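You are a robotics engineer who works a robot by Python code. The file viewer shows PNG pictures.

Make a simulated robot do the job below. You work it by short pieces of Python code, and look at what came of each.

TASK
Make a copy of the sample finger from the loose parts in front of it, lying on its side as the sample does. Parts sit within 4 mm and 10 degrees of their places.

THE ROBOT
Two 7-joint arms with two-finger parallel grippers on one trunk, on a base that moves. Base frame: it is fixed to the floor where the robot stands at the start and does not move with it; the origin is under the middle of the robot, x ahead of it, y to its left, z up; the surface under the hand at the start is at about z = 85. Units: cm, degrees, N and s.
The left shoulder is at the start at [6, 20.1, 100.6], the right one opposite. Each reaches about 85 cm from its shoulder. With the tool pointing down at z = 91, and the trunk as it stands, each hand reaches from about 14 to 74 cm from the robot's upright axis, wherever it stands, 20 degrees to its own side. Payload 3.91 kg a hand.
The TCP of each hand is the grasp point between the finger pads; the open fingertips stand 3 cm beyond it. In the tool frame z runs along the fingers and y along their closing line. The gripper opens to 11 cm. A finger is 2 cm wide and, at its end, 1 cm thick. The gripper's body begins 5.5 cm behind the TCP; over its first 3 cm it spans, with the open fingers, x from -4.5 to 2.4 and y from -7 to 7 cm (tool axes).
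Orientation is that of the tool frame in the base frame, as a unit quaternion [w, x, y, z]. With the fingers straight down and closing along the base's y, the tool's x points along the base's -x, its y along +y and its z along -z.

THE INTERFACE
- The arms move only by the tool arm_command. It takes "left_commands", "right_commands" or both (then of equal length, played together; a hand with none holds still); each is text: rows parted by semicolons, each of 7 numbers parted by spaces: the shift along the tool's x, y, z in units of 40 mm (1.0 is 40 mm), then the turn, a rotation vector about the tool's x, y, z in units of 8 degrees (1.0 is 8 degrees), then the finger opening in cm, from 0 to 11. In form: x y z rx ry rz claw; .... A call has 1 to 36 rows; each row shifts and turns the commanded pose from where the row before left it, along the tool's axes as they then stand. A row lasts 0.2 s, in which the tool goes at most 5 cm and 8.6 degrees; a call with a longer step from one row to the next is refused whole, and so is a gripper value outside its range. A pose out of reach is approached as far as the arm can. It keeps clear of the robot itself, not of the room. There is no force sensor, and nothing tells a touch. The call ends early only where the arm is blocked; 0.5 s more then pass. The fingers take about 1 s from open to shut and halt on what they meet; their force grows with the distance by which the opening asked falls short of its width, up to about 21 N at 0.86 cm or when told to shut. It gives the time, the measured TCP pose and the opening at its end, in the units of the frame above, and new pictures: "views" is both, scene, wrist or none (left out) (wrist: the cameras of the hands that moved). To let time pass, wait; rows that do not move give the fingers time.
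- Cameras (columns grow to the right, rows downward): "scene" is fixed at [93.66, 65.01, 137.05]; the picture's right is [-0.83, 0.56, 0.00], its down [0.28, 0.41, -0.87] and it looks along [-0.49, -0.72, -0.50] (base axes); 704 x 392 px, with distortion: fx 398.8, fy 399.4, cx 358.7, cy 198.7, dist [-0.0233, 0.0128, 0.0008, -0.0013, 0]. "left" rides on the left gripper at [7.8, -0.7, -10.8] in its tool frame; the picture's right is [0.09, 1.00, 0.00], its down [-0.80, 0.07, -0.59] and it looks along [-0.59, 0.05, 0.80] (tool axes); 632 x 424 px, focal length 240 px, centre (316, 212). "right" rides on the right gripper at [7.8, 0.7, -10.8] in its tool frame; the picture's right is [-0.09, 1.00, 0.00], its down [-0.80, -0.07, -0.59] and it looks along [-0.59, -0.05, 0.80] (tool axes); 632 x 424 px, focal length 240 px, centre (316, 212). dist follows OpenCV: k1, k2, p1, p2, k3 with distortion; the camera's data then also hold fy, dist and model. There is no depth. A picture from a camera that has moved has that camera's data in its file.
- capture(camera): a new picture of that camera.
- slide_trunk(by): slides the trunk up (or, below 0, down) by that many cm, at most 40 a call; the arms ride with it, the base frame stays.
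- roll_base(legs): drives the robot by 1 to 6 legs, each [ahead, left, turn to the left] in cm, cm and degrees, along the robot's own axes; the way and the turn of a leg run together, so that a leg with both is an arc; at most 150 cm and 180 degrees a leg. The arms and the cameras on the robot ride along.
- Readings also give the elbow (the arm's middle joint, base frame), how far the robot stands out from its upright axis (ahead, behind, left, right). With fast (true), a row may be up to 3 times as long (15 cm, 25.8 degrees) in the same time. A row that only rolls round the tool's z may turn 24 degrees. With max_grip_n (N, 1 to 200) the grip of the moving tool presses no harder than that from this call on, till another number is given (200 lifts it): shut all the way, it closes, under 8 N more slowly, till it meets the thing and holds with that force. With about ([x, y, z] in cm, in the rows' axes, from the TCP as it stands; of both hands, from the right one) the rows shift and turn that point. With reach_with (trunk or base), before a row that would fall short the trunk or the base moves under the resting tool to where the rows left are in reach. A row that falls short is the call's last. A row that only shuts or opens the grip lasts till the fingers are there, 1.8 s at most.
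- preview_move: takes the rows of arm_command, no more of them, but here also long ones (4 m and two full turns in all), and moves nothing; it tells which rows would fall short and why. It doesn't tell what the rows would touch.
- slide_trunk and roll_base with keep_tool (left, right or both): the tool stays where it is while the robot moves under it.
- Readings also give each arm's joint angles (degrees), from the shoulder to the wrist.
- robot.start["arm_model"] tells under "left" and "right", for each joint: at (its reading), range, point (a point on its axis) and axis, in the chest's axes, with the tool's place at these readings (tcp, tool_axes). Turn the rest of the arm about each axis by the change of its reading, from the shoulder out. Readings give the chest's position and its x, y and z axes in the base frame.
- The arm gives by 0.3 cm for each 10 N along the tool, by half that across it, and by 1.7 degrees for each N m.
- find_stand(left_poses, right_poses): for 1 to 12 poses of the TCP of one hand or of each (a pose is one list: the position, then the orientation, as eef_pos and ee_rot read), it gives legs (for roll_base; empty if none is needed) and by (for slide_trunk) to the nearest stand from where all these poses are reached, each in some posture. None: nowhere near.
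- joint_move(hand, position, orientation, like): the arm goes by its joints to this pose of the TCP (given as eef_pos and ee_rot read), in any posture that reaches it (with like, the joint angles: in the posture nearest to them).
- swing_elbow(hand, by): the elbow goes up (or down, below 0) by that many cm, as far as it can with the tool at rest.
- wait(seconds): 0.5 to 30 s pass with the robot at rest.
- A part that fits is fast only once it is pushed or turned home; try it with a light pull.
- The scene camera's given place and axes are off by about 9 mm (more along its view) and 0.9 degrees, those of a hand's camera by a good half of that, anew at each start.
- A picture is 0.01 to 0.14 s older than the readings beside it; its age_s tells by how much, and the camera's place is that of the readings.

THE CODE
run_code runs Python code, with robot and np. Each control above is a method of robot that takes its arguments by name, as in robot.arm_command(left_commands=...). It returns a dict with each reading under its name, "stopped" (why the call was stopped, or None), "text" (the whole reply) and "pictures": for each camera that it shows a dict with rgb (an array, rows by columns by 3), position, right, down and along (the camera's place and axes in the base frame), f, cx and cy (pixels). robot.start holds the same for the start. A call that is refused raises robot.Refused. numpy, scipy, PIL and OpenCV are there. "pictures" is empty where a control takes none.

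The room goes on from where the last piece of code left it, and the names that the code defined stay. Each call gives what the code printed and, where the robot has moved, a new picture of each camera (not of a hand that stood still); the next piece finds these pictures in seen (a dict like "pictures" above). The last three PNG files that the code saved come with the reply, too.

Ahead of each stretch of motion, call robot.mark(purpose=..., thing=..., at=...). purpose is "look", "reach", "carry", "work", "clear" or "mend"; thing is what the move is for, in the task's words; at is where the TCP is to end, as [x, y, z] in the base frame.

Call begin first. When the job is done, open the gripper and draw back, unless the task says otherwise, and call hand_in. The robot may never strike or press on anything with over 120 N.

Request:
begin()

```text
The code runs in /workdir/runs/start0.
time: 0.0
left_eef_pos: [37.65, -2.52, 115.85]
left_ee_rot: [-0.002, 0.0, 1.0, 0.0]
left_finger_gap: 11.02
left_joint angles: [-47.4, 26.5, -1.2, 71.6, -13.3, 96.5, 46.5]
left_elbow: [16.21, 20.03, 132.92]
right_eef_pos: [33.66, -37.4, 111.93]
right_ee_rot: [-0.001, 0.0, 1.0, 0.001]
right_finger_gap: 11.03
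right_joint angles: [-12.2, -5.8, -20.2, 91.2, -21.8, 91.2, -9.0]
right_elbow: [2.52, -32.59, 131.95]
trunk travel left (down, up): [-45.0, 14.0]
robot x, y, heading: [-0.02, -0.23, -0.1]
stands out: [43.0, 28.7, 29.8, 44.3]
chest position: [0.01, -0.03, 100.65]
chest axes: [[1.0, 0.0, -0.0012], [0.0, 1.0, 0.0009], [0.0012, -0.0009, 1.0]]
at 0 s; pictures: scene, right, left
```

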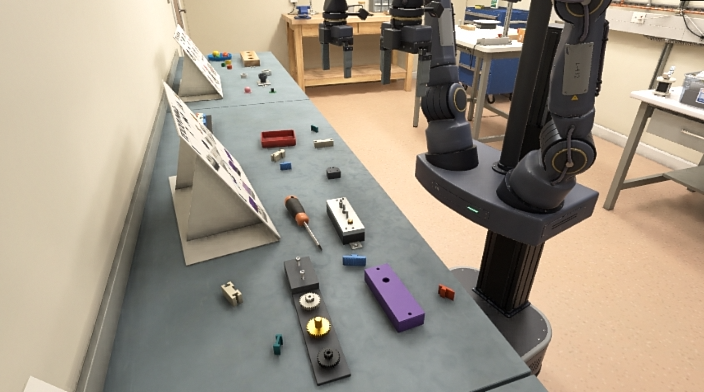

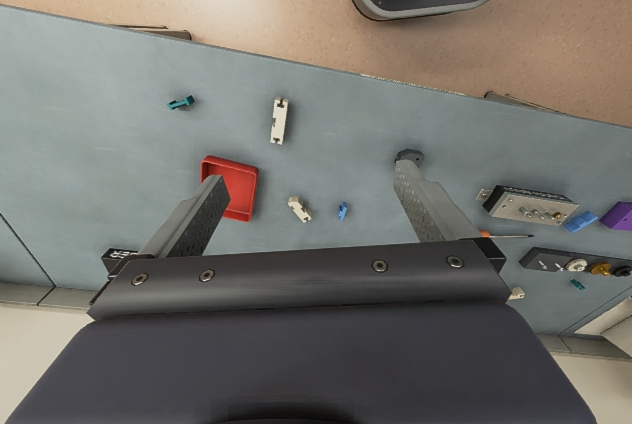

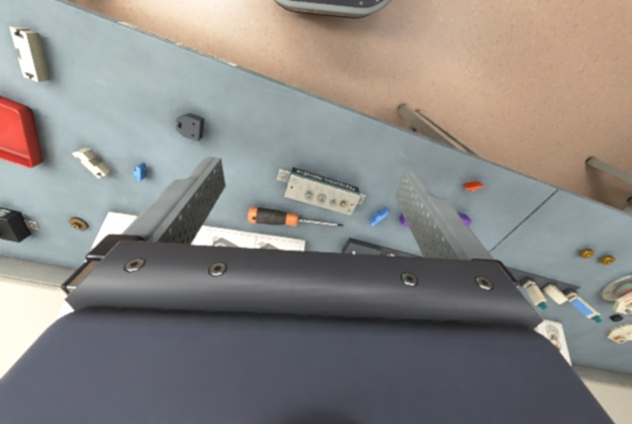

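```python
import cv2, json
from PIL import Image
print(robot.start.keys())
P=robot.start['pictures']
for k,p in P.items():
    print(k,{a:(b if a!='rgb' else b.shape) for a,b in p.items()})
def save(img,name,box=None,s=3):
    if box is not None:
        img=img[box[1]:box[3],box[0]:box[2]]
    im=cv2.resize(img,None,fx=s,fy=s,interpolation=cv2.INTER_CUBIC)
    Image.fromarray(im).save(name)
save(P['scene']['rgb'],'a.png',(150,20,500,392),4)
save(P['right']['rgb'],'b.png',(0,0,632,340),3)
save(P['left']['rgb'],'c.png',(0,0,632,380),3)
print(robot.start['arm_model'])
```

```text
dict_keys(['stopped', 'text', 'time', 'left_eef_pos', 'left_ee_rot', 'left_finger_gap', 'left_joint angles', 'left_elbow', 'right_eef_pos', 'right_ee_rot', 'right_finger_gap', 'right_joint angles', 'right_elbow', 'trunk travel left (down, up)', 'robot x, y, heading', 'stands out', 'chest position', 'chest axes', 'pictures', 'arm_model'])
scene {'position': array([ 93.66,  65.01, 137.05]), 'right': array([-0.8279,  0.5609,  0.    ]), 'down': array([ 0.2794,  0.4123, -0.8671]), 'along': array([-0.4864, -0.7179, -0.4981]), 'f': 398.8, 'cx': 358.7, 'cy': 198.7, 'fy': 399.4, 'dist': array([-0.0233,  0.0128,  0.0008, -0.0013,  0.    ]), 'model': 'radial', 'age_s': 0.118, 'rgb': (392, 704, 3)}
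right {'position': array([ 25.92, -36.69, 122.84]), 'right': array([0.0873, 0.9962, 0.0012]), 'down': array([ 0.8031, -0.0711,  0.5915]), 'along': array([ 0.5894, -0.0507, -0.8063]), 'f': 240.2, 'cx': 316.0, 'cy': 212.0, 'age_s': 0.122, 'rgb': (424, 632, 3)}
left {'position': array([ 29.89,  -3.1 , 126.71]), 'right': array([-0.0883,  0.9961,  0.0029]), 'down': array([0.8009, 0.0692, 0.5948]), 'along': array([ 0.5923,  0.0548, -0.8039]), 'f': 240.2, 'cx': 316.0, 'cy': 212.0, 'age_s': 0.114, 'rgb': (424, 632, 3)}
{'left': {'at': [-47.43, 26.46, -1.21, 71.61, -13.26, 96.51, 46.46], 'range': [[-129.0, 129.0], [-84.0, 118.0], [-147.0, 147.0], [2.0, 152.0], [-164.0, 164.0], [-115.0, 115.0], [-172.0, 172.0]], 'point': [[5.9, 14.7, -15.1], [5.88, 20.23, 0.01], [8.93, 20.22, 9.68], [16.04, 20.21, 32.25], [22.87, 13.02, 33.4], [37.38, -2.26, 35.83], [37.39, -2.26, 28.83]], 'axis': [[-0.0011, 0.3437, 0.9391], [0.7367, 0.6353, -0.2317], [-0.3004, 0.0005, -0.9538], [0.7238, 0.6514, -0.2276], [-0.6843, 0.7201, -0.1148], [0.7249, 0.6888, 0.0002], [-0.0011, 0.0009, 1.0]], 'slides': [False, False, False, False, False, False, False], 'tcp': [37.41, -2.28, 15.33], 'tool_axes': [[-1.0, 0.0, -0.0011], [0.0, 1.0, -0.0009], [0.0011, -0.0009, -1.0]]}, 'right': {'at': [-12.19, -5.78, -20.22, 91.25, -21.84, 91.17, -9.01], 'range': [[-129.0, 129.0], [-84.0, 118.0], [-147.0, 147.0], [2.0, 152.0], [-164.0, 164.0], [-115.0, 115.0], [-172.0, 172.0]], 'point': [[5.9, -14.55, -15.08], [5.88, -20.05, 0.05], [4.87, -23.71, 9.45], [2.52, -32.23, 31.4], [12.38, -33.8, 31.61], [33.33, -37.12, 32.07], [33.34, -37.12, 25.07]], 'axis': [[0.0011, 0.3421, -0.9397], [-0.2115, 0.9185, 0.3341], [-0.0995, -0.3603, 0.9275], [0.1375, 0.9182, 0.3715], [0.9874, -0.1566, 0.0216], [0.1566, 0.9877, -0.0006], [0.0011, -0.0007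, -1.0]], 'slides': [False, False, False, False, False, False, False], 'tcp': [33.35, -37.13, 11.57], 'tool_axes': [[-1.0, 0.0, -0.0011], [0.0, 1.0, -0.0007], [0.0011, -0.0007, -1.0]]}}
at 0 s; pictures: a.png, b.png, c.png
```

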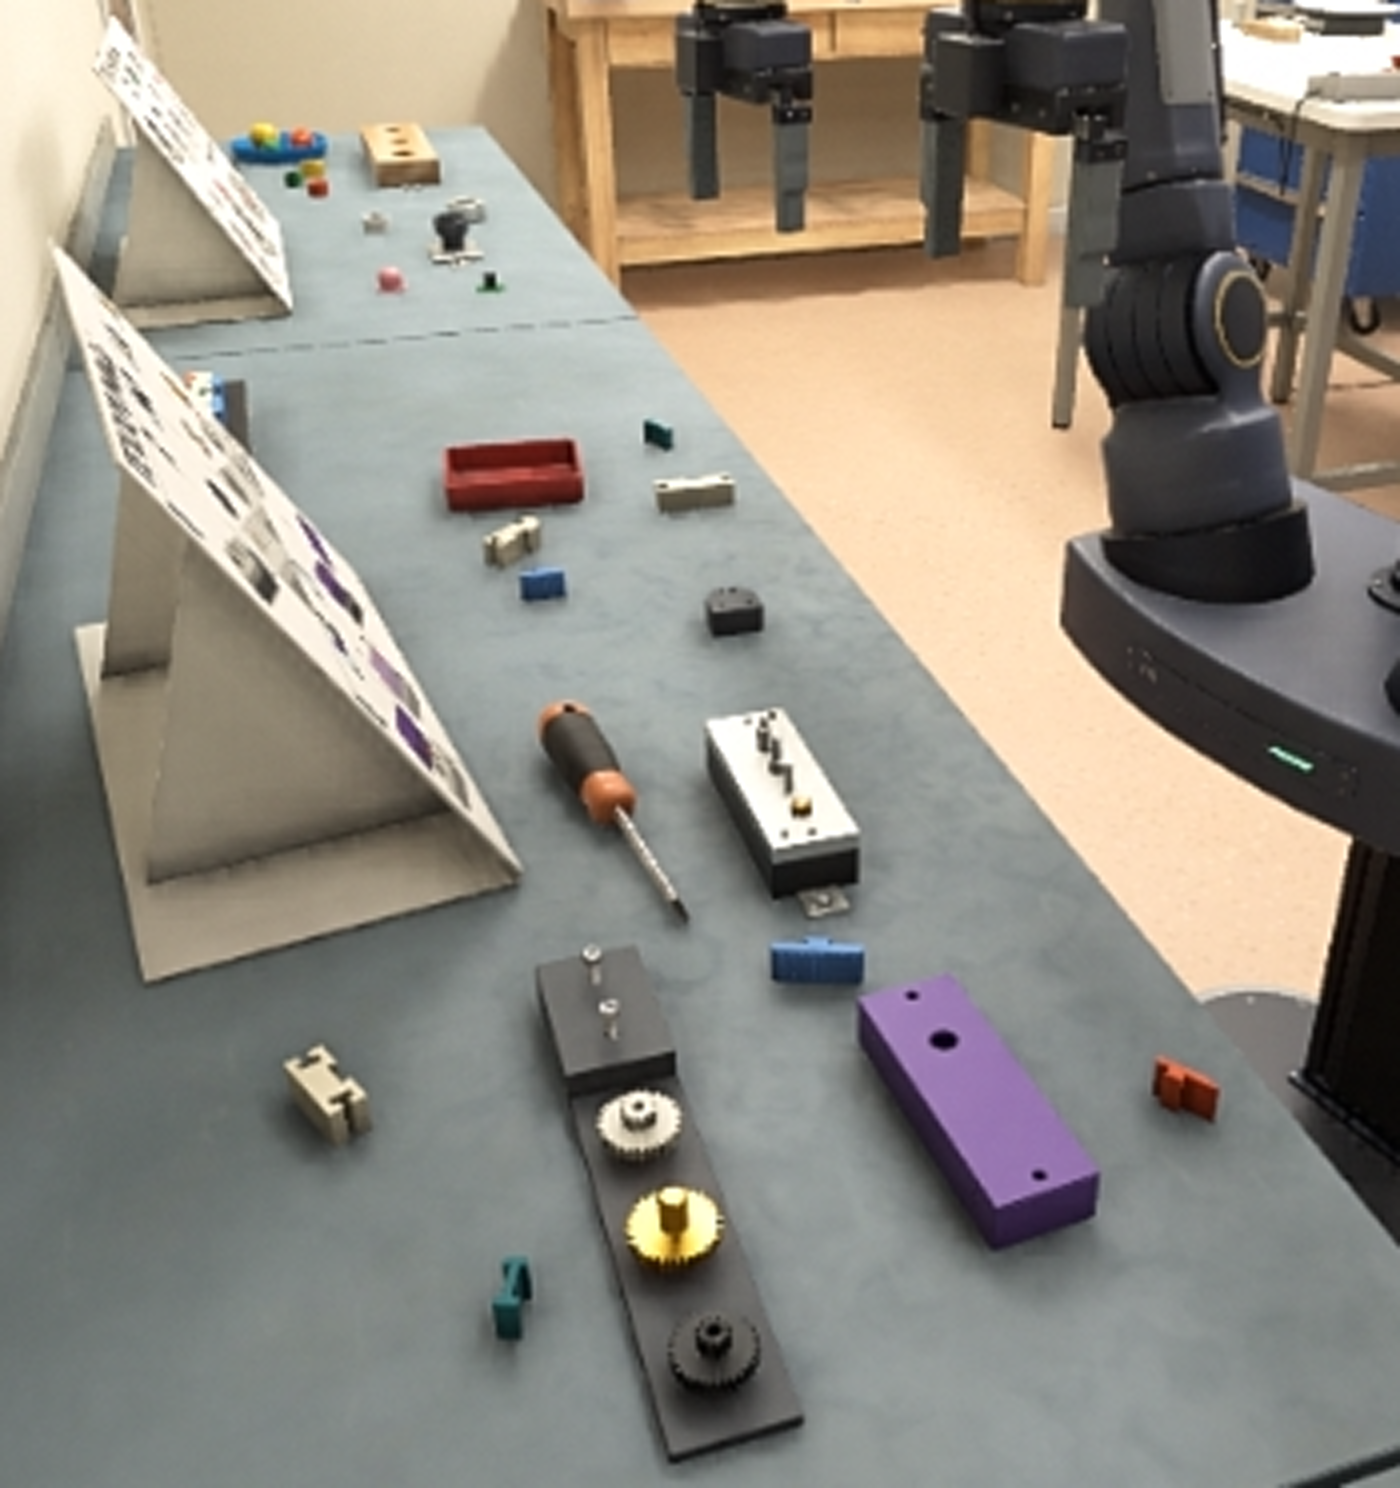

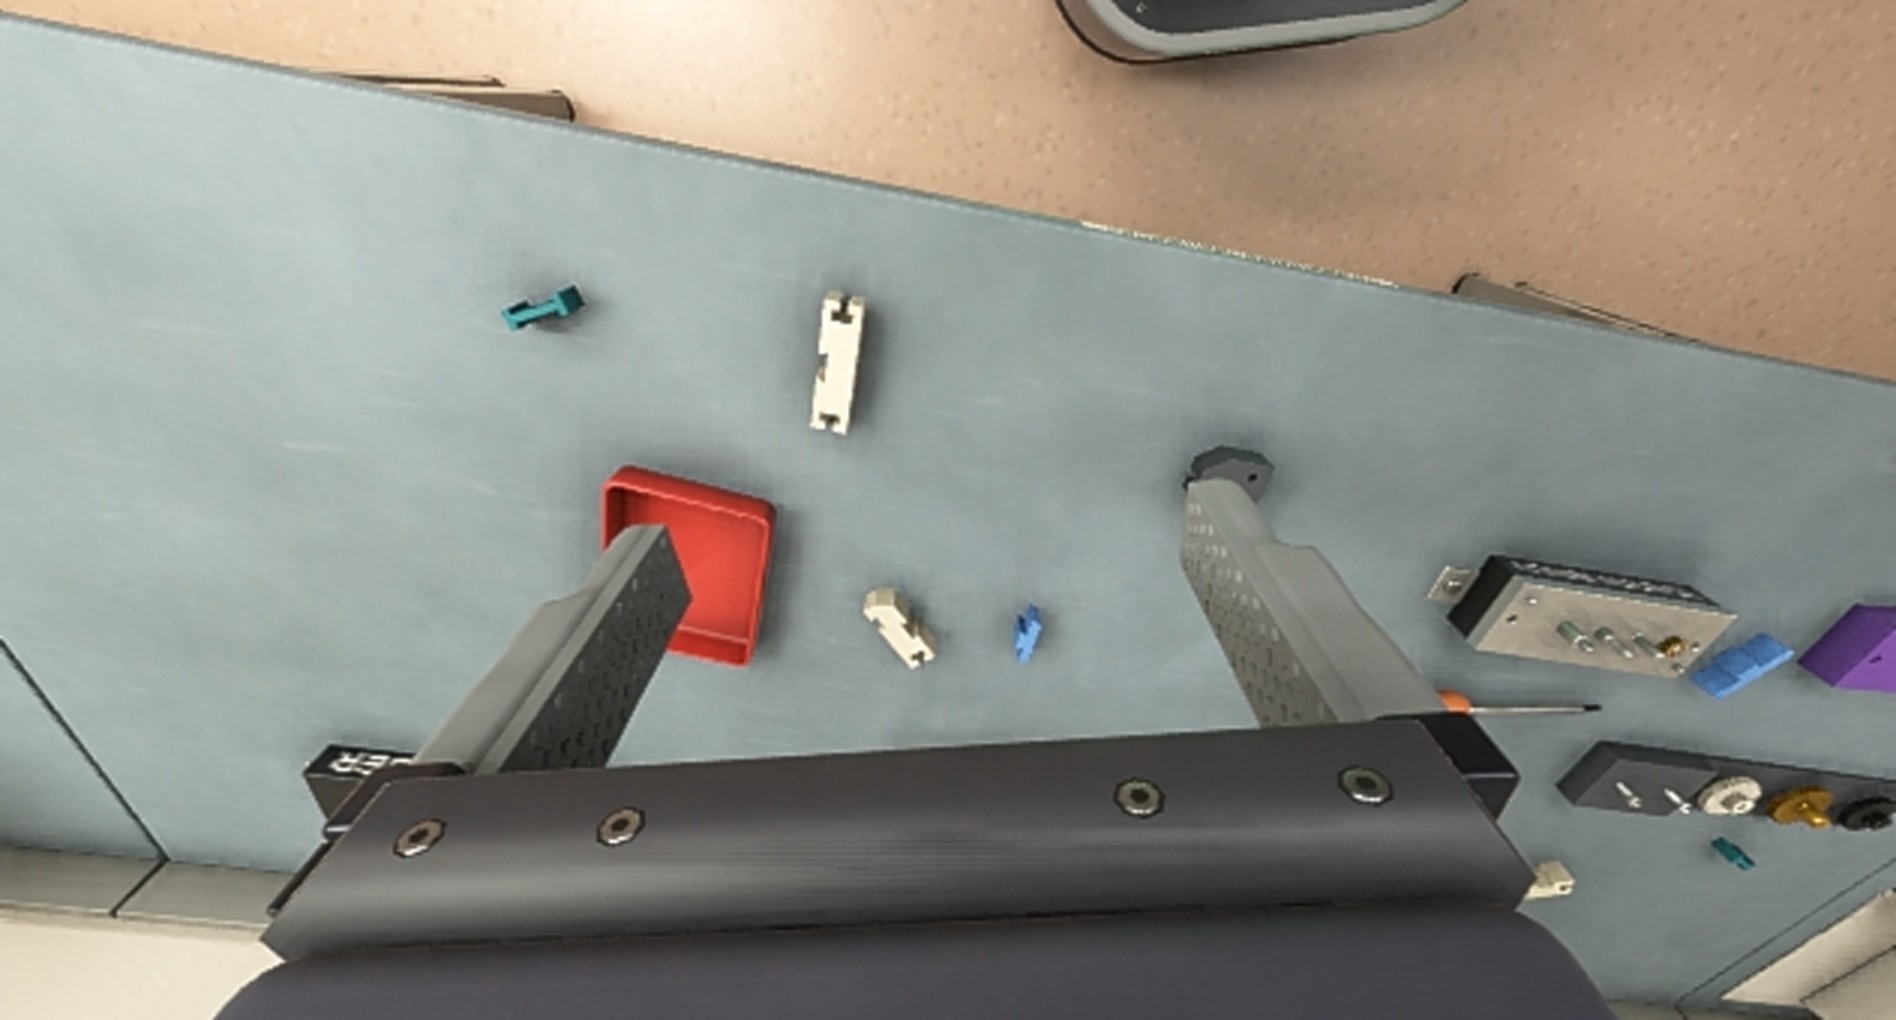

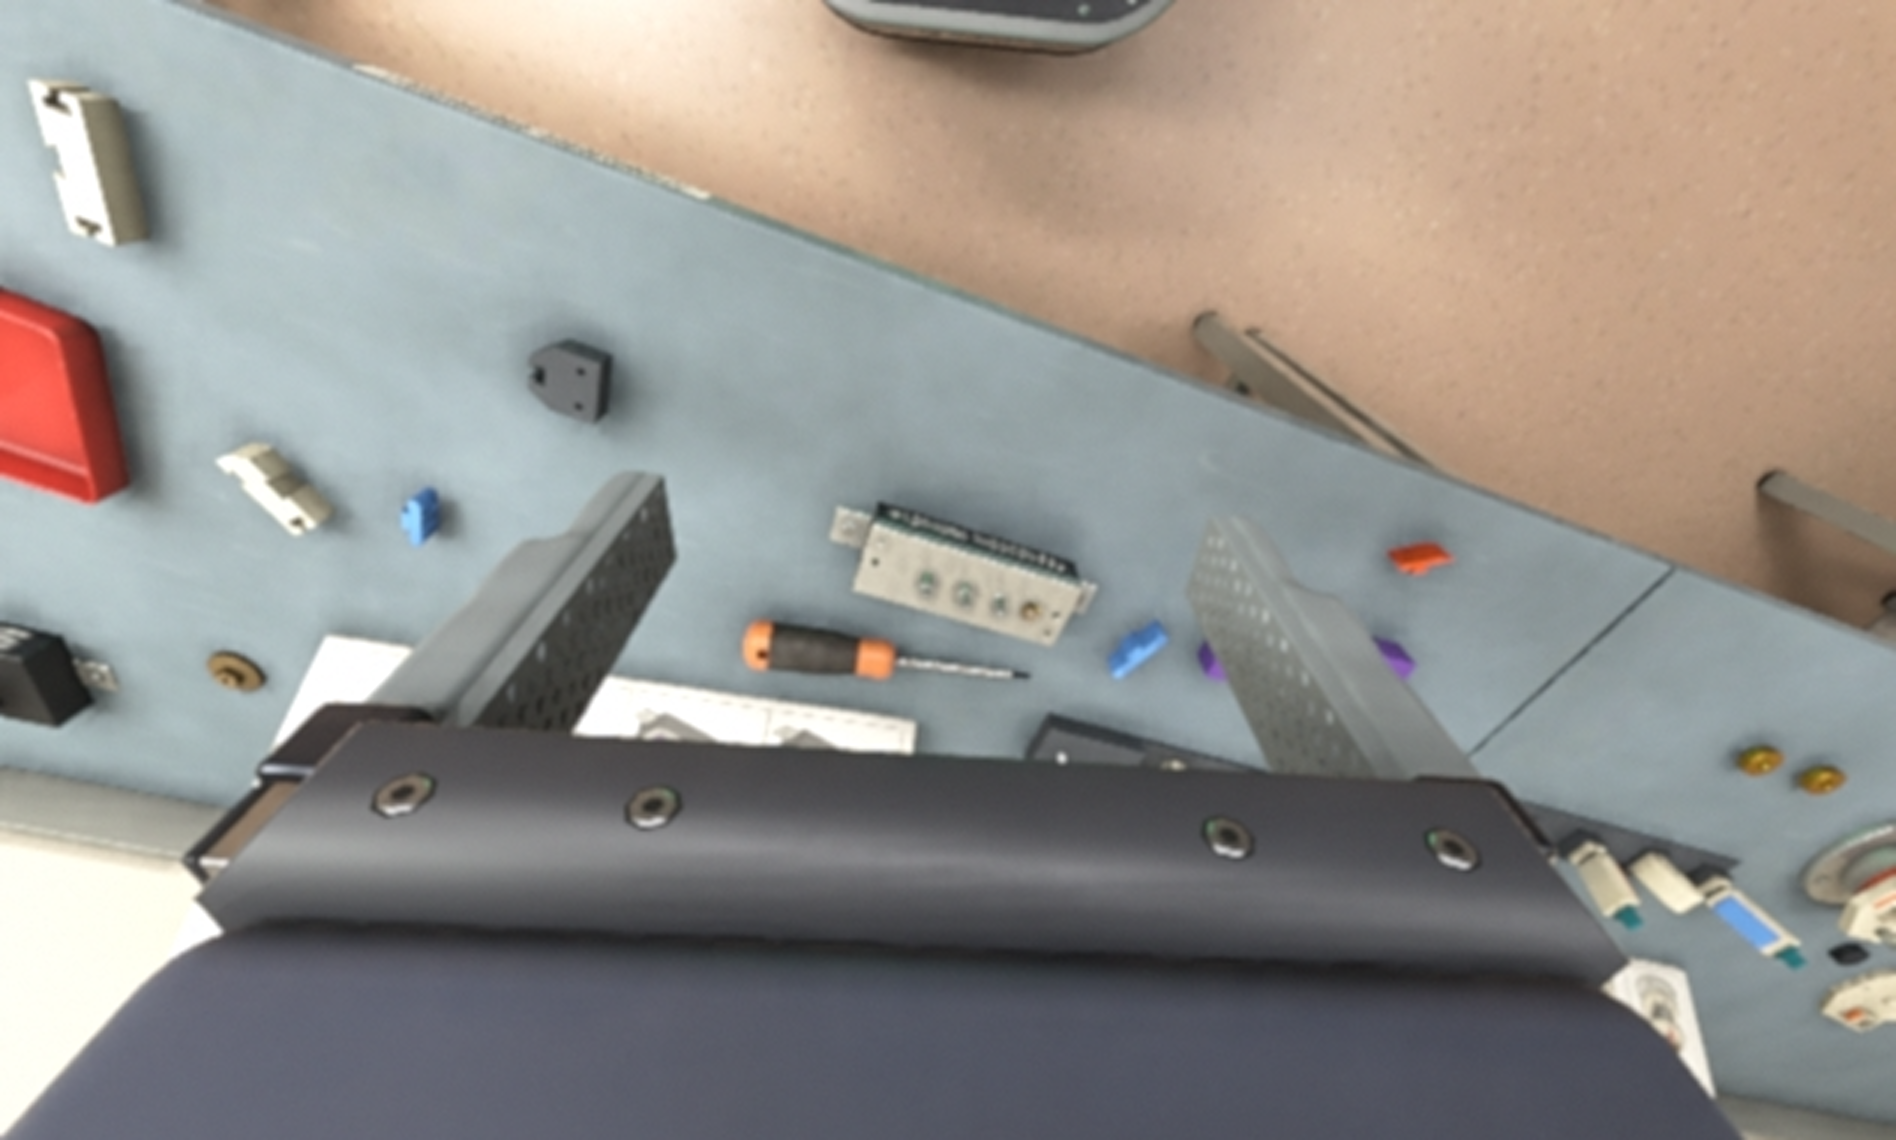

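```python
from scipy.spatial.transform import Rotation as Rot
def ray(p,u,v):
    if 'dist' in p:
        K=np.array([[p['f'],0,p['cx']],[0,p.get('fy',p['f']),p['cy']],[0,0,1]])
        x,y=cv2.undistortPoints(np.array([[[u,v]]],float),K,np.array(p['dist'],float))[0,0]
    else:
        x,y=(u-p['cx'])/p['f'],(v-p['cy'])/p['f']
    return x*np.array(p['right'])+y*np.array(p['down'])+np.array(p['along'])
def onz(p,u,v,z=85):
    d=ray(p,u,v); o=np.array(p['position']); return o+d*(z-o[2])/d[2]
def proj(p,X):
    X=np.atleast_2d(np.array(X,float))-p['position']
    x=X@p['right']/(X@p['along']); y=X@p['down']/(X@p['along'])
    if 'dist' in p:
        k1,k2,p1,p2,k3=p['dist']; r2=x*x+y*y; c=1+k1*r2+k2*r2*r2+k3*r2**3
        x,y=x*c+2*p1*x*y+p2*(r2+2*x*x), y*c+p1*(r2+2*y*y)+2*p2*x*y
    return np.stack([x*p['f']+p['cx'],y*p.get('fy',p['f'])+p['cy']],1)
S=P['scene']
for n,(u,v) in dict(teal1=(658,435),long=(695,492),tip=(513,540),blueS=(542,583),base=(735,610),blueL=(818,962),red=(1185,1088),mid=(328,1095),teal2=(513,1297),sample=(215,400),tray=(513,475),easelA=(520,880),easelB=(145,980),easelC=(77,630),edge1=(640,320),edge2=(1400,1260),wall=(0,640)).items():
    print(n,onz(S,150+u/4,20+v/4,86).round(1))
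print()
for n,(u,v) in dict(teal1=(543,308),long=(838,362),tip=(900,628),blueS=(1027,632),base=(1230,470),blueL=(1742,665),mid=(1550,878),teal2=(1733,853),sample=(350,765),edge1=(0,15),edge2=(1890,380)).items():
    print(n,onz(P['right'],u/3,v/3,86).round(1))
print()
for n,(u,v) in dict(long=(85,162),tip=(275,488),blueS=(420,517),base=(570,380),blueL=(1137,648),red=(1420,557),stand=(70,690),brass=(236,672)).items():
    print(n,onz(P['left'],u/3,v/3,86).round(1))
save(S['rgb'],'a.png',(170,90,250,150),12)
```

```text
teal1 [ 28.2 -60.7  86. ]
long [ 32.4 -46.6  86. ]
tip [ 49.3 -46.   86. ]
blueS [ 50.9 -37.3  86. ]
base [ 41.3 -25.2  86. ]
blueL [58.6 11.7 86. ]
red [49.7 28.8 86. ]
mid [82.3  7.2 86. ]
teal2 [80.1 22.4 86. ]
sample [ 59.4 -94.1  86. ]
tray [ 43.5 -59.   86. ]
easelA [68.1 -3.3 86. ]
easelB [87.2 -5.9 86. ]
easelC [ 81.6 -48.8  86. ]
edge1 [ 11.8 -95.1  86. ]
edge2 [49.6 40.8 86. ]
wall [ 86.4 -50.2  86. ]

teal1 [ 31.9 -56.5  86. ]
long [ 35.6 -43.   86. ]
tip [ 52. -42.  86.]
blueS [ 53. -34.  86.]
base [ 43.1 -22.8  86. ]
blueL [59.8 12.6 86. ]
mid [82.5  9.3 86. ]
teal2 [80.4 22.8 86. ]
sample [ 60.6 -83.4  86. ]
edge1 [ 19.8 -73.   86. ]
edge2 [41.1  9.7 86. ]

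long [ 35.7 -43.3  86. ]
tip [ 52.3 -42.1  86. ]
blueS [ 53.5 -34.   86. ]
base [ 44.1 -22.8  86. ]
blueL [59.8 13.2 86. ]
red [50.9 29.7 86. ]
stand [ 70.4 -64.7  86. ]
brass [ 67.6 -51.6  86. ]
at 0 s; pictures: a.png
```

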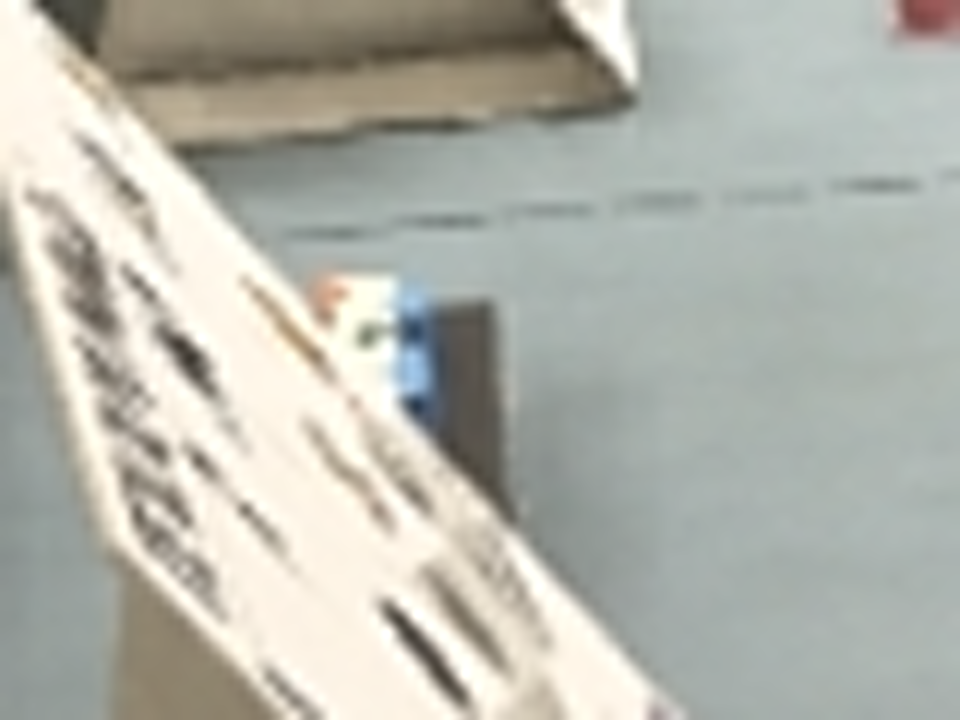

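```python
def ony(p,u,v,y=0):
    d=ray(p,u,v); o=np.array(p['position']); return o+d*(y-o[1])/d[1]
print('led',ony(S,472.5,209.5)); print('plate top',ony(S,470,190),'bot',ony(S,472,220))
R_=P['right'];L_=P['left']
for z in (10,20,30): print('base front',onz(L_,330,17,z),onz(R_,430,16,z))
print('legs',onz(L_,402,107,0),onz(R_,488,94,0),onz(R_,190,36,0))
for pp,uv in ((R_,(0,4.5)),(R_,(630,126)),(L_,(60,0)),(L_,(631,209))): print(onz(pp,*uv,85))
def qdown(yaw,tilt=0):
    # tool down, closing line along base y turned by yaw; tilt>0 points the fingers outward
    R=Rot.from_euler('z',yaw,degrees=True)*Rot.from_euler('y',180-tilt,degrees=True)
    return R
def q(R):
    x=R.as_quat(); return [float(x[3]),float(x[0]),float(x[1]),float(x[2])]
def RR(qq): return Rot.from_quat([qq[1],qq[2],qq[3],qq[0]])
lp=[[82.5,9.3,89]+q(qdown(0)),[80.4,22.8,89]+q(qdown(0)),[50.9,29.7,89]+q(qdown(0)),[44,-15,89]+q(qdown(-14))]
rp=[[32,-56.5,89]+q(qdown(0)),[52,-42,89]+q(qdown(0)),[56,-68,102]+q(qdown(-20))]
print(robot.find_stand(left_poses=lp,right_poses=rp))
```

```text
led [ 8.47015374  0.         74.97697691]
plate top [11.048862    0.         82.40020154] bot [ 7.87510775  0.         71.02928879]
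base front [24.1718999   2.04147278 10.        ] [23.77546344  5.35985994 10.        ]
base front [24.66184079  1.60093874 20.        ] [23.96551453  1.63335693 20.        ]
base front [25.15178168  1.1604047  30.        ] [24.15556563 -2.09314608 30.        ]
legs [54.99470368 42.34340993  0.        ] [5.47671834e+01 4.14932800e+01 1.42108547e-14] [ 21.47875422 -88.30580166   0.        ]
[ 19.63028888 -73.98476207  85.        ]
[41.40520877 10.8481119  85.        ]
[ 29.24916348 -36.54095686  85.        ]
[53.98546515 67.15797973 85.        ]
{'stopped': None, 'text': 'legs: [[30.0, -15.0, 0.0]]\nby: -10.0', 'legs': [[30.0, -15.0, 0.0]], 'by': -10.0, 'pictures': {}}
at 0 s; pictures: scene
```

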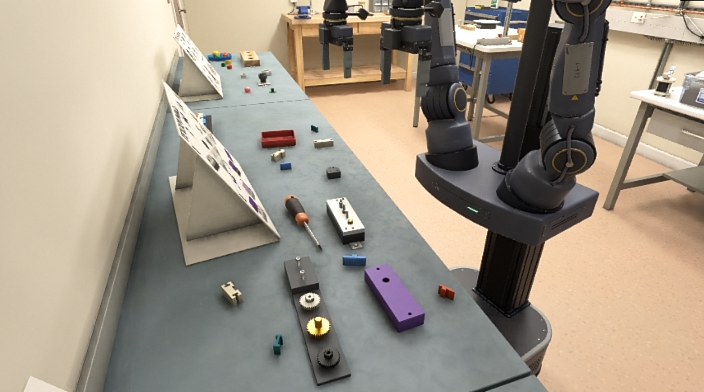

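```python
TH=np.radians(-14.4)
U=np.array([np.cos(TH),np.sin(TH),0]); W=np.array([-np.sin(TH),np.cos(TH),0])
def B(u,w,z): return U*u+W*w+np.array([0,0,z])
def T(X): X=np.array(X,float); return np.stack([X@U,X@W,X[...,2]],-1)
LOG=[]
state={}
def upd(r,tag=''):
    for k in r:
        if k not in('pictures','text'): state[k]=r[k]
    for cam,p in r['pictures'].items():
        if cam in('left','right'):
            LOG.append(dict(cam=cam,tag=tag,p=p,pos=np.array(r[cam+'_eef_pos']),rot=np.array(r[cam+'_ee_rot']),gap=r[cam+'_finger_gap']))
    return r
upd(robot.start,'start')
robot.mark(purpose='look',thing='sample finger',at=[38,-55,112])
r=upd(robot.roll_base(legs=[[12.5,-9.5,-14.4]]))
print(r['text'])
```

```text
time: 1.8
left_eef_pos: [47.43, -22.58, 115.73]
left_ee_rot: [-0.001, 0.124, 0.992, 0.001]
left_finger_gap: 11.02
left_joint angles: [-47.4, 26.6, -1.2, 71.5, -13.2, 96.6, 46.5]
left_elbow: [32.28, 4.39, 132.98]
right_eef_pos: [35.01, -55.44, 111.96]
right_ee_rot: [-0.001, 0.124, 0.992, 0.001]
right_finger_gap: 11.03
right_joint angles: [-12.2, -5.8, -20.2, 91.2, -21.8, 91.3, -9.0]
right_elbow: [6.29, -43.26, 131.89]
trunk travel left (down, up): [-45.0, 14.0]
robot x, y, heading: [11.51, -11.16, -13.9]
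stands out: [43.1, 28.7, 29.8, 44.4]
chest position: [11.56, -11.07, 100.54]
chest axes: [[0.9696, -0.2449, -0.0015], [0.2449, 0.9696, 0.0011], [0.0012, -0.0014, 1.0]]
at 2 s; pictures: scene, right, left
```

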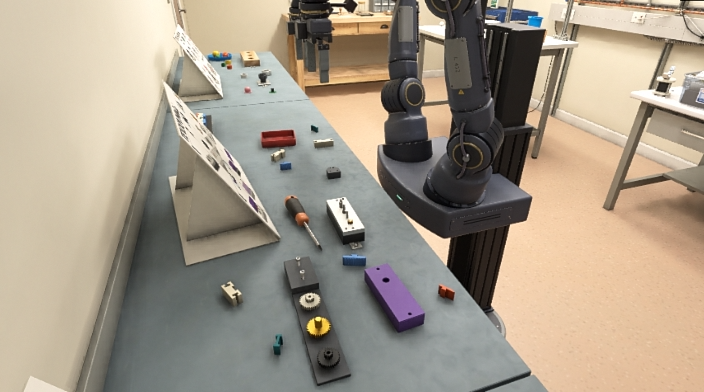

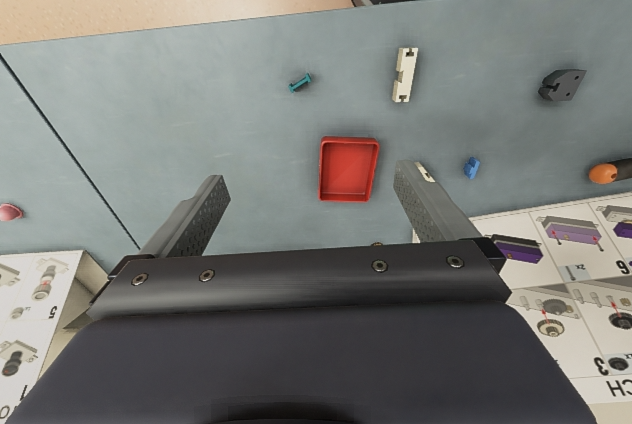

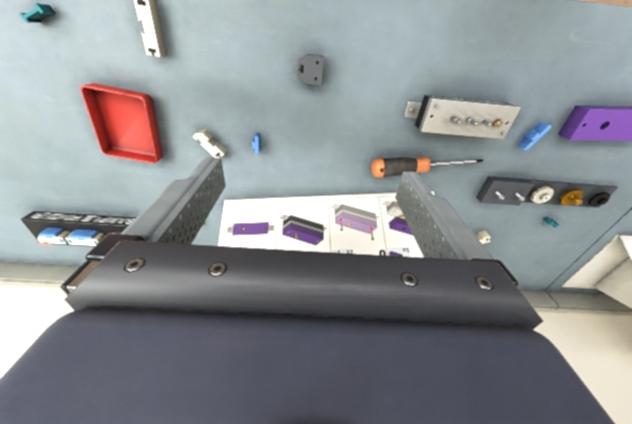

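```python
L1=seen['left'];R1=seen['right']
save(L1['rgb'],'a.png',(0,180,160,280),8)
save(R1['rgb'],'b.png',(260,20,620,220),5)
for z in (85,88,91,93):
    print(z,T(onz(L1,42,241,z)).round(1),T(onz(L1,95,243,z)).round(1),T(onz(L1,24,218,z)).round(1),T(onz(S,197,114,z)).round(1))
def pose(h): return np.array(state[h+'_eef_pos'],float),RR(state[h+'_ee_rot'])
def Rt(yaw,tilt=0): return qdown(yaw+np.degrees(TH),tilt)
def rows_for(h,wps,start=None,step=4.0,rstep=7.5,gap0=None):
    # wps: list of (pos,R,gap[,step]); straight legs between them
    p,R=start if start is not None else pose(h)
    g=gap0 if gap0 is not None else GAP[h]
    rows=[]
    for wp in wps:
        p1,R1_,g1=np.array(wp[0],float),wp[1],wp[2]
        st=wp[3] if len(wp)>3 else step
        rv=(R.inv()*R1_).as_rotvec(); ang=np.degrees(np.linalg.norm(rv))
        n=int(max(1,np.ceil(np.linalg.norm(p1-p)/st-1e-6),np.ceil(ang/rstep-1e-6)))
        Rc=R
        for i in range(n):
            d=Rc.inv().apply((p1-p)/n)/4
            rows.append(list(d)+list(np.degrees(rv)/n/8)+[g1])
            Rc=Rc*Rot.from_rotvec(rv/n)
        p,R,g=p1,R1_,g1
    return rows
def txt(rows): return '; '.join(' '.join('%.5f'%v for v in r) for r in rows)
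GAP={'left':11,'right':11}
rows=rows_for('right',[(B(73,-49,104),Rt(0,0),11)])
print(robot.preview_move(right_commands=txt(rows))['text'])
```

```text
85 [ 88.8 -71.5  85. ] [ 88.3 -59.4  85. ] [ 81.9 -71.4  85. ] [ 83.6 -88.7  85. ]
88 [ 85.6 -67.1  88. ] [ 85.1 -55.9  88. ] [ 79.2 -67.1  88. ] [ 83.1 -78.6  88. ]
91 [ 82.3 -62.8  91. ] [ 82.  -52.4  91. ] [ 76.4 -62.7  91. ] [ 82.5 -68.5  91. ]
93 [ 80.2 -59.8  93. ] [ 79.8 -50.   93. ] [ 74.6 -59.8  93. ] [ 82.2 -61.8  93. ]
every row is in reach
at 2 s; pictures: scene, a.png, b.png
```

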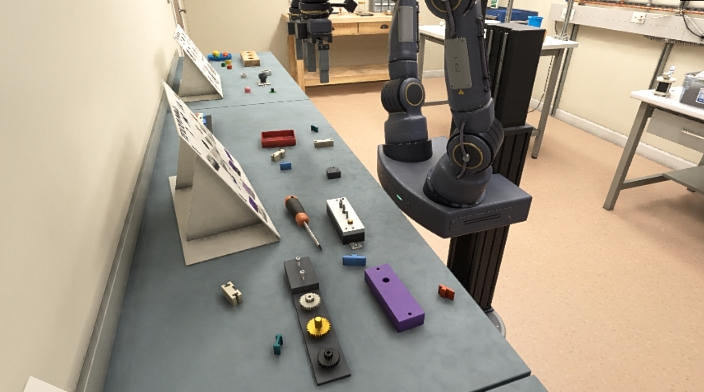

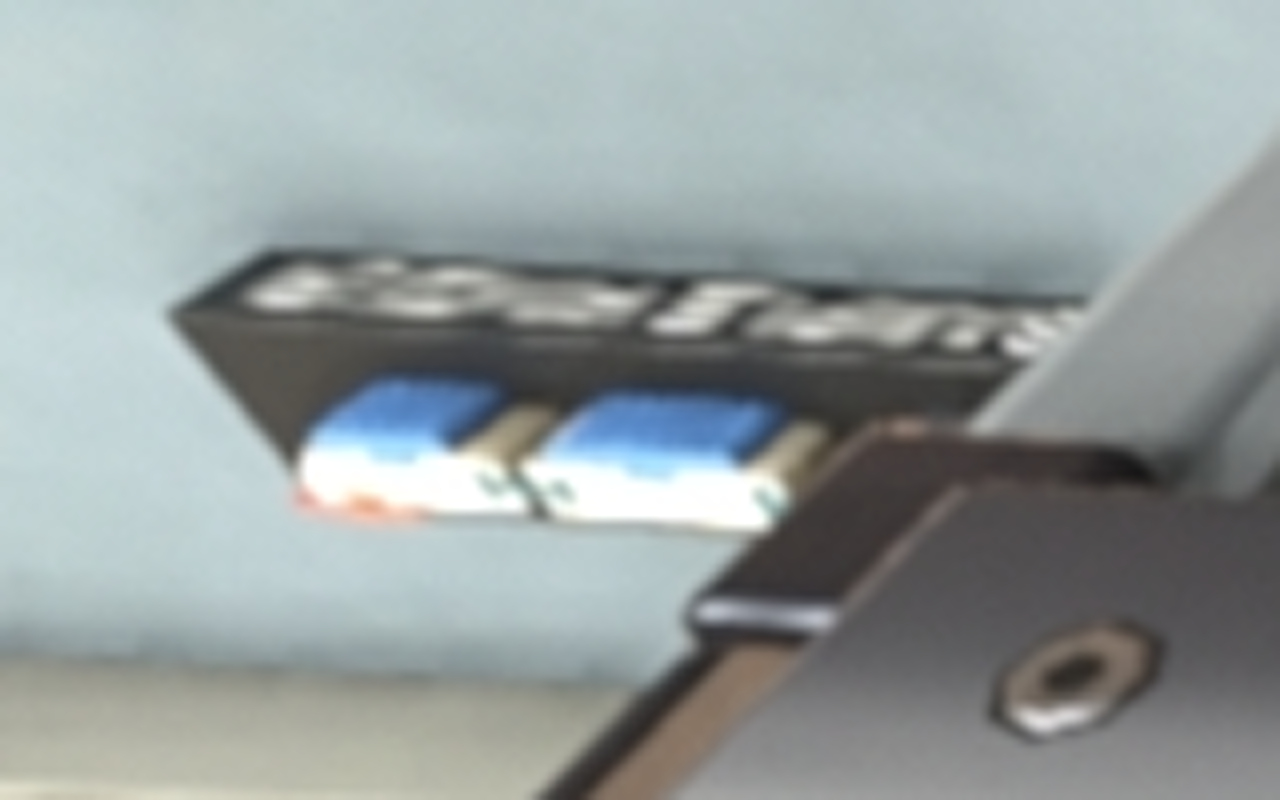

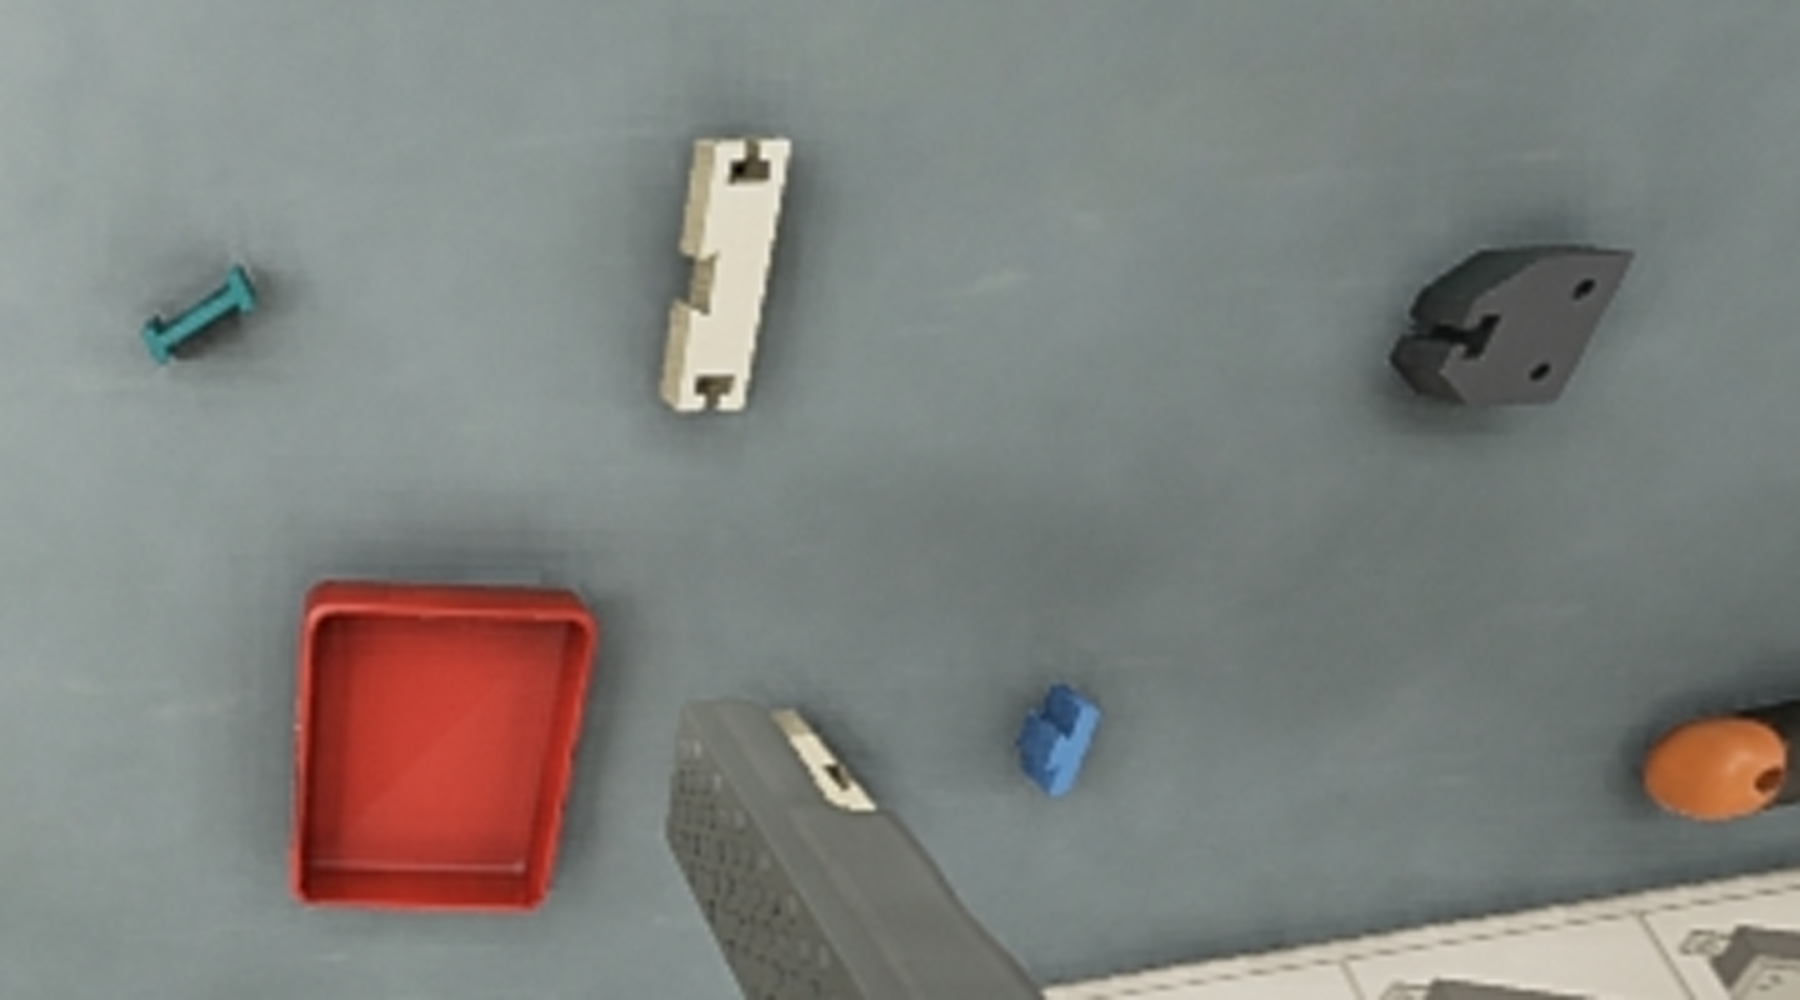

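```python
def go(h,wps,tag='',views='wrist',prev=True,**kw):
    rk={k:kw.pop(k) for k in ('step','rstep','start') if k in kw}
    rows=rows_for(h,wps,**rk)
    if prev:
        t=robot.preview_move(**{h+'_commands':txt(rows)})['text']
        if 'every row is in reach' not in t:
            print('PREVIEW',t); return None
    r=robot.arm_command(**{h+'_commands':txt(rows)},views=views,**kw)
    GAP[h]=wps[-1][2]
    upd(r,tag)
    p,R=pose(h)
    print(tag,'t',r['time'],'stopped',r['stopped'],'pos',T(p).round(2),'err',T(p-wps[-1][0]).round(2),'rot err',np.degrees((R*wps[-1][1].inv()).as_rotvec()).round(2),'gap',r[h+'_finger_gap'],'j',r[h+'_joint angles'])
    return r
robot.mark(purpose='look',thing='sample finger',at=list(B(79,-53,100)))
r=go('right',[(B(79,-53,100),Rt(0,15),11)],'sample')
save(r['pictures']['right']['rgb'],'a.png',(160,60,480,260),6)
```

```text
sample t 4.6 stopped None pos [ 79.05 -52.6  100.12] err [0.05 0.4  0.12] rot err [ 0.19  0.15 -0.06] gap 11.03 j [11.3, 48.6, -19.4, 34.5, 2.2, 76.7, -24.1]
at 5 s; pictures: scene, right, a.png
```

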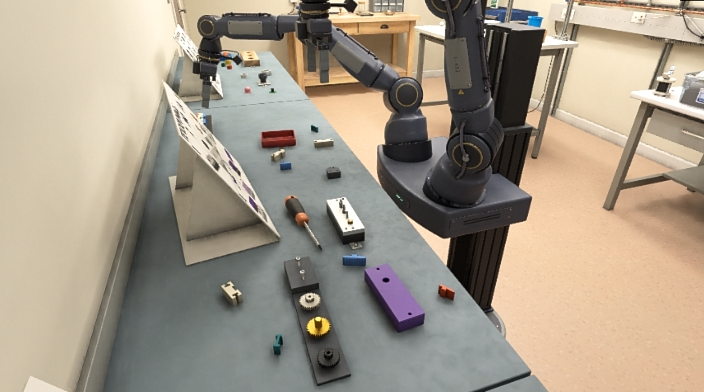

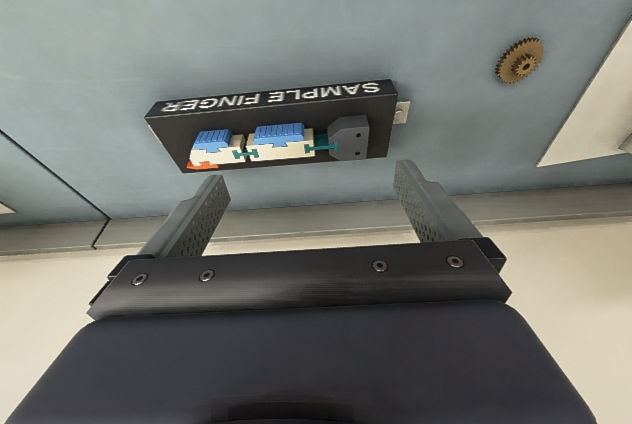

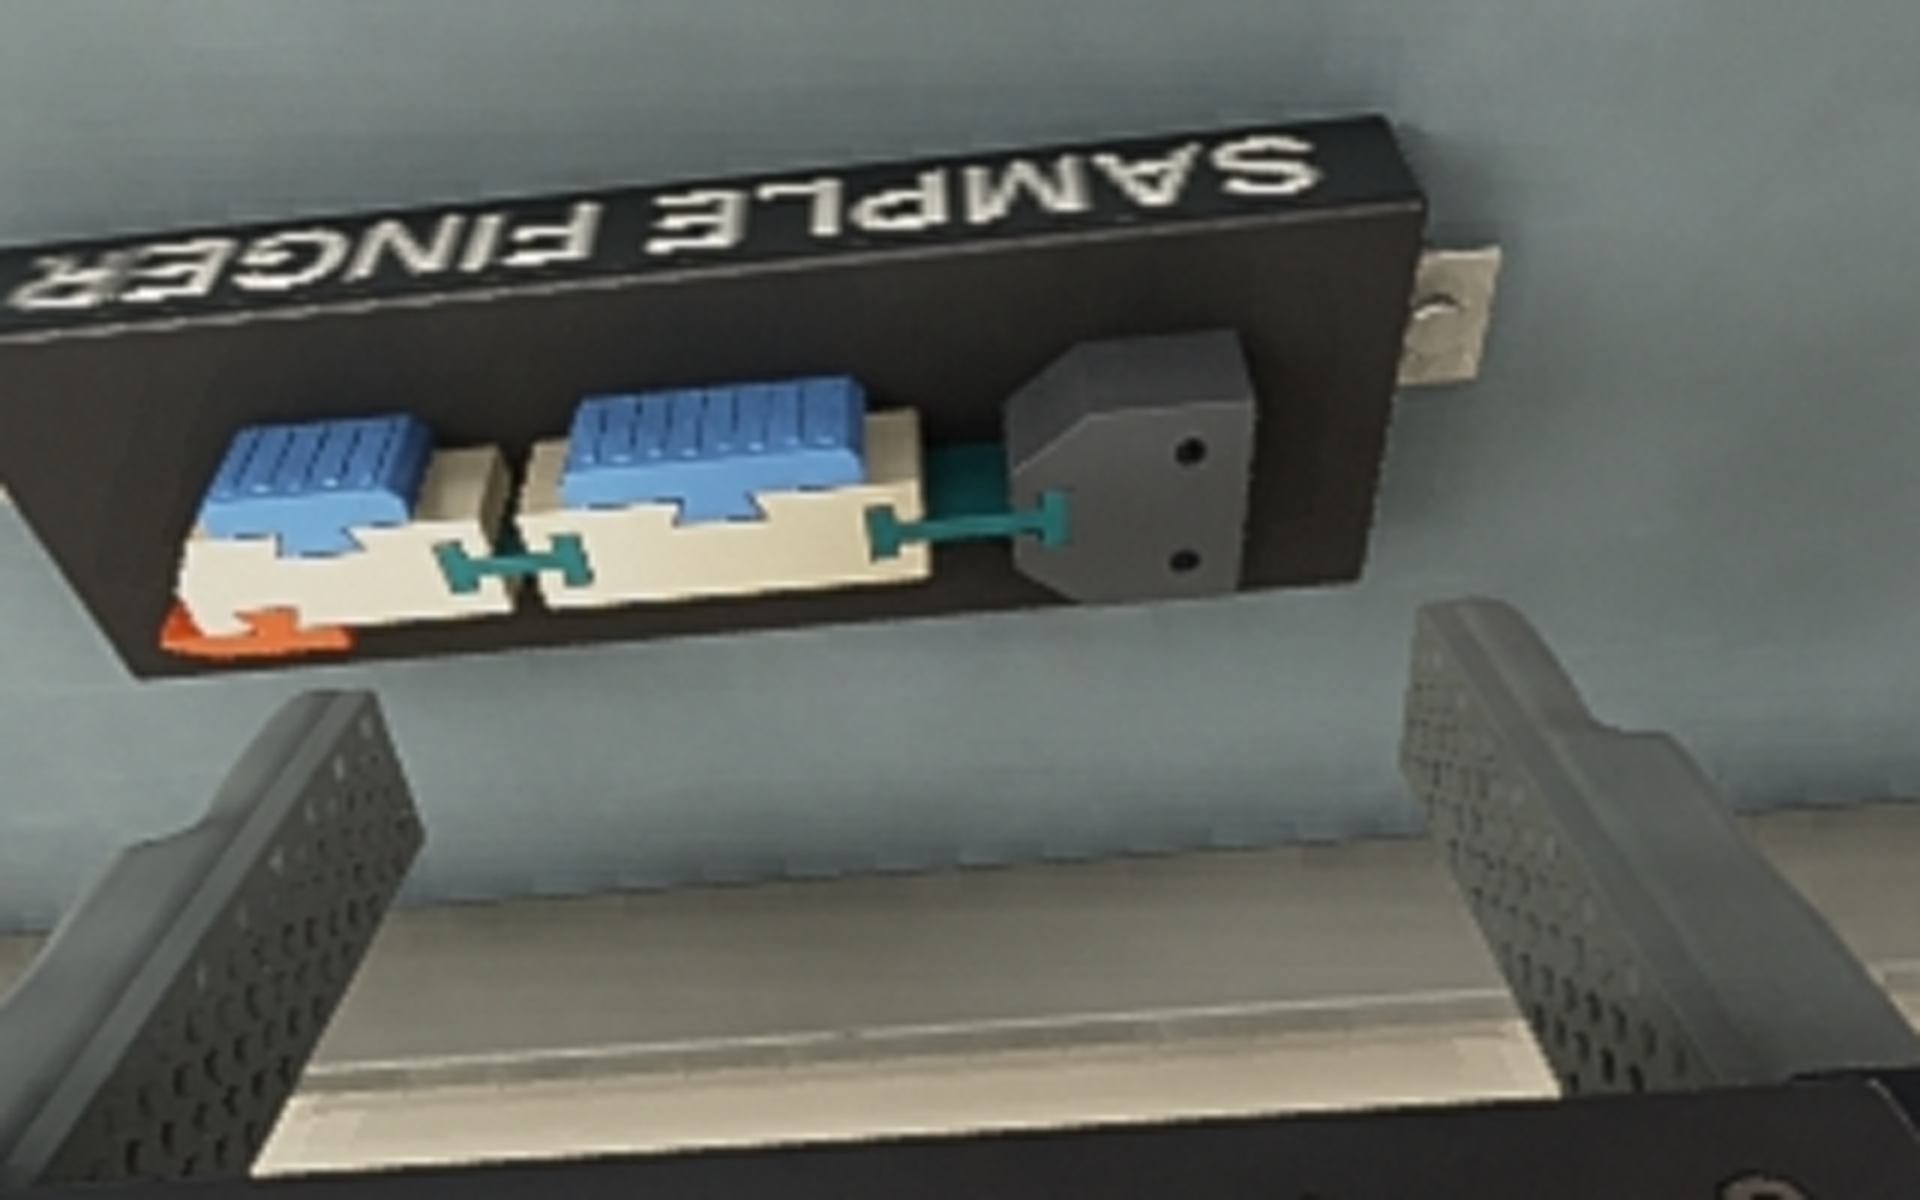

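```python
SMP=r['pictures']['right']
c=robot.capture(camera='right'); print(c['text']); print(c.keys())
def rect(p,u0,u1,w0,w1,z,ppc=100,grid=True,interp=cv2.INTER_CUBIC):
    # top view: picture's right = -w, picture's up = +u (as the robot sees the bench)
    ws=np.arange(w1,w0,-1/ppc); us=np.arange(u1,u0,-1/ppc)
    WW,UU=np.meshgrid(ws,us)
    X=UU.reshape(-1,1)*U+WW.reshape(-1,1)*W+np.array([0,0,z])
    uv=proj(p,X).reshape(len(us),len(ws),2).astype(np.float32)
    im=cv2.remap(p['rgb'],uv[...,0]-PO,uv[...,1]-PO,interp)
    if grid:
        im=im.copy()
        for a in range(int(np.ceil(u0)),int(u1)+1):
            y=int(round((u1-a)*ppc)); cv2.putText(im,str(a),(2,y+4),0,0.5,(255,255,0),1)
            for b in range(int(np.ceil(w0)),int(w1)+1):
                x=int(round((w1-b)*ppc)); cv2.drawMarker(im,(x,y),(255,0,255),cv2.MARKER_CROSS,7,1)
        for b in range(int(np.ceil(w0)),int(w1)+1):
            x=int(round((w1-b)*ppc)); cv2.putText(im,str(b),(x-14,14),0,0.5,(255,255,0),1)
    return im
PO=0.5
def tri(obs):
    A=np.zeros((3,3));b=np.zeros(3)
    for p,uv in obs:
        d=ray(p,*uv);d/=np.linalg.norm(d);M=np.eye(3)-np.outer(d,d);A+=M;b+=M@p['position']
    X=np.linalg.solve(A,b); return X,[ (proj(p,X)[0]-uv).round(1) for p,uv in obs]
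X,e=tri([(SMP,(160+725/6,60+505/6)),(L1,(660/8,180+472/8))]);print(T(X),e)
X,e=tri([(SMP,(160+325/6,60+545/6)),(L1,(395/8,180+457/8))]);print(T(X),e)
X,e=tri([(SMP,(145,118)),(L1,(172/8,180+315/8)),(R_,(305/3,770/3))]);print(T(X),e)
X,e=tri([(R1,(260+750/5,20+170/5)),(R_,(842/3,313/3)),(L_,(55/3,100/3))]);print(T(X),e)
Image.fromarray(rect(SMP,78,86,-65,-47,91)).save('a.png')
Image.fromarray(rect(R1,40,52,-50,-28,87,80)).save('b.png')
```

```text
taken
dict_keys(['stopped', 'text', 'taken', 'pictures'])
[ 81.90582441 -55.60697235  89.93915328] [array([0.7, 1.8]), array([-0.2, -0.8])]
[ 81.74603339 -61.74755002  90.21834052] [array([0.8, 1.3]), array([-0.3, -0.6])]
[ 79.54259295 -68.17714041  87.3136753 ] [array([0.8, 1.5]), array([ 1.1, -2.4]), array([-1.2,  1.8])]
[ 42.69739731 -32.59413074  87.03625261] [array([-0.3, -0.7]), array([0.3, 0.7]), array([-0.1, -0. ])]
at 5 s; pictures: a.png, b.png
```

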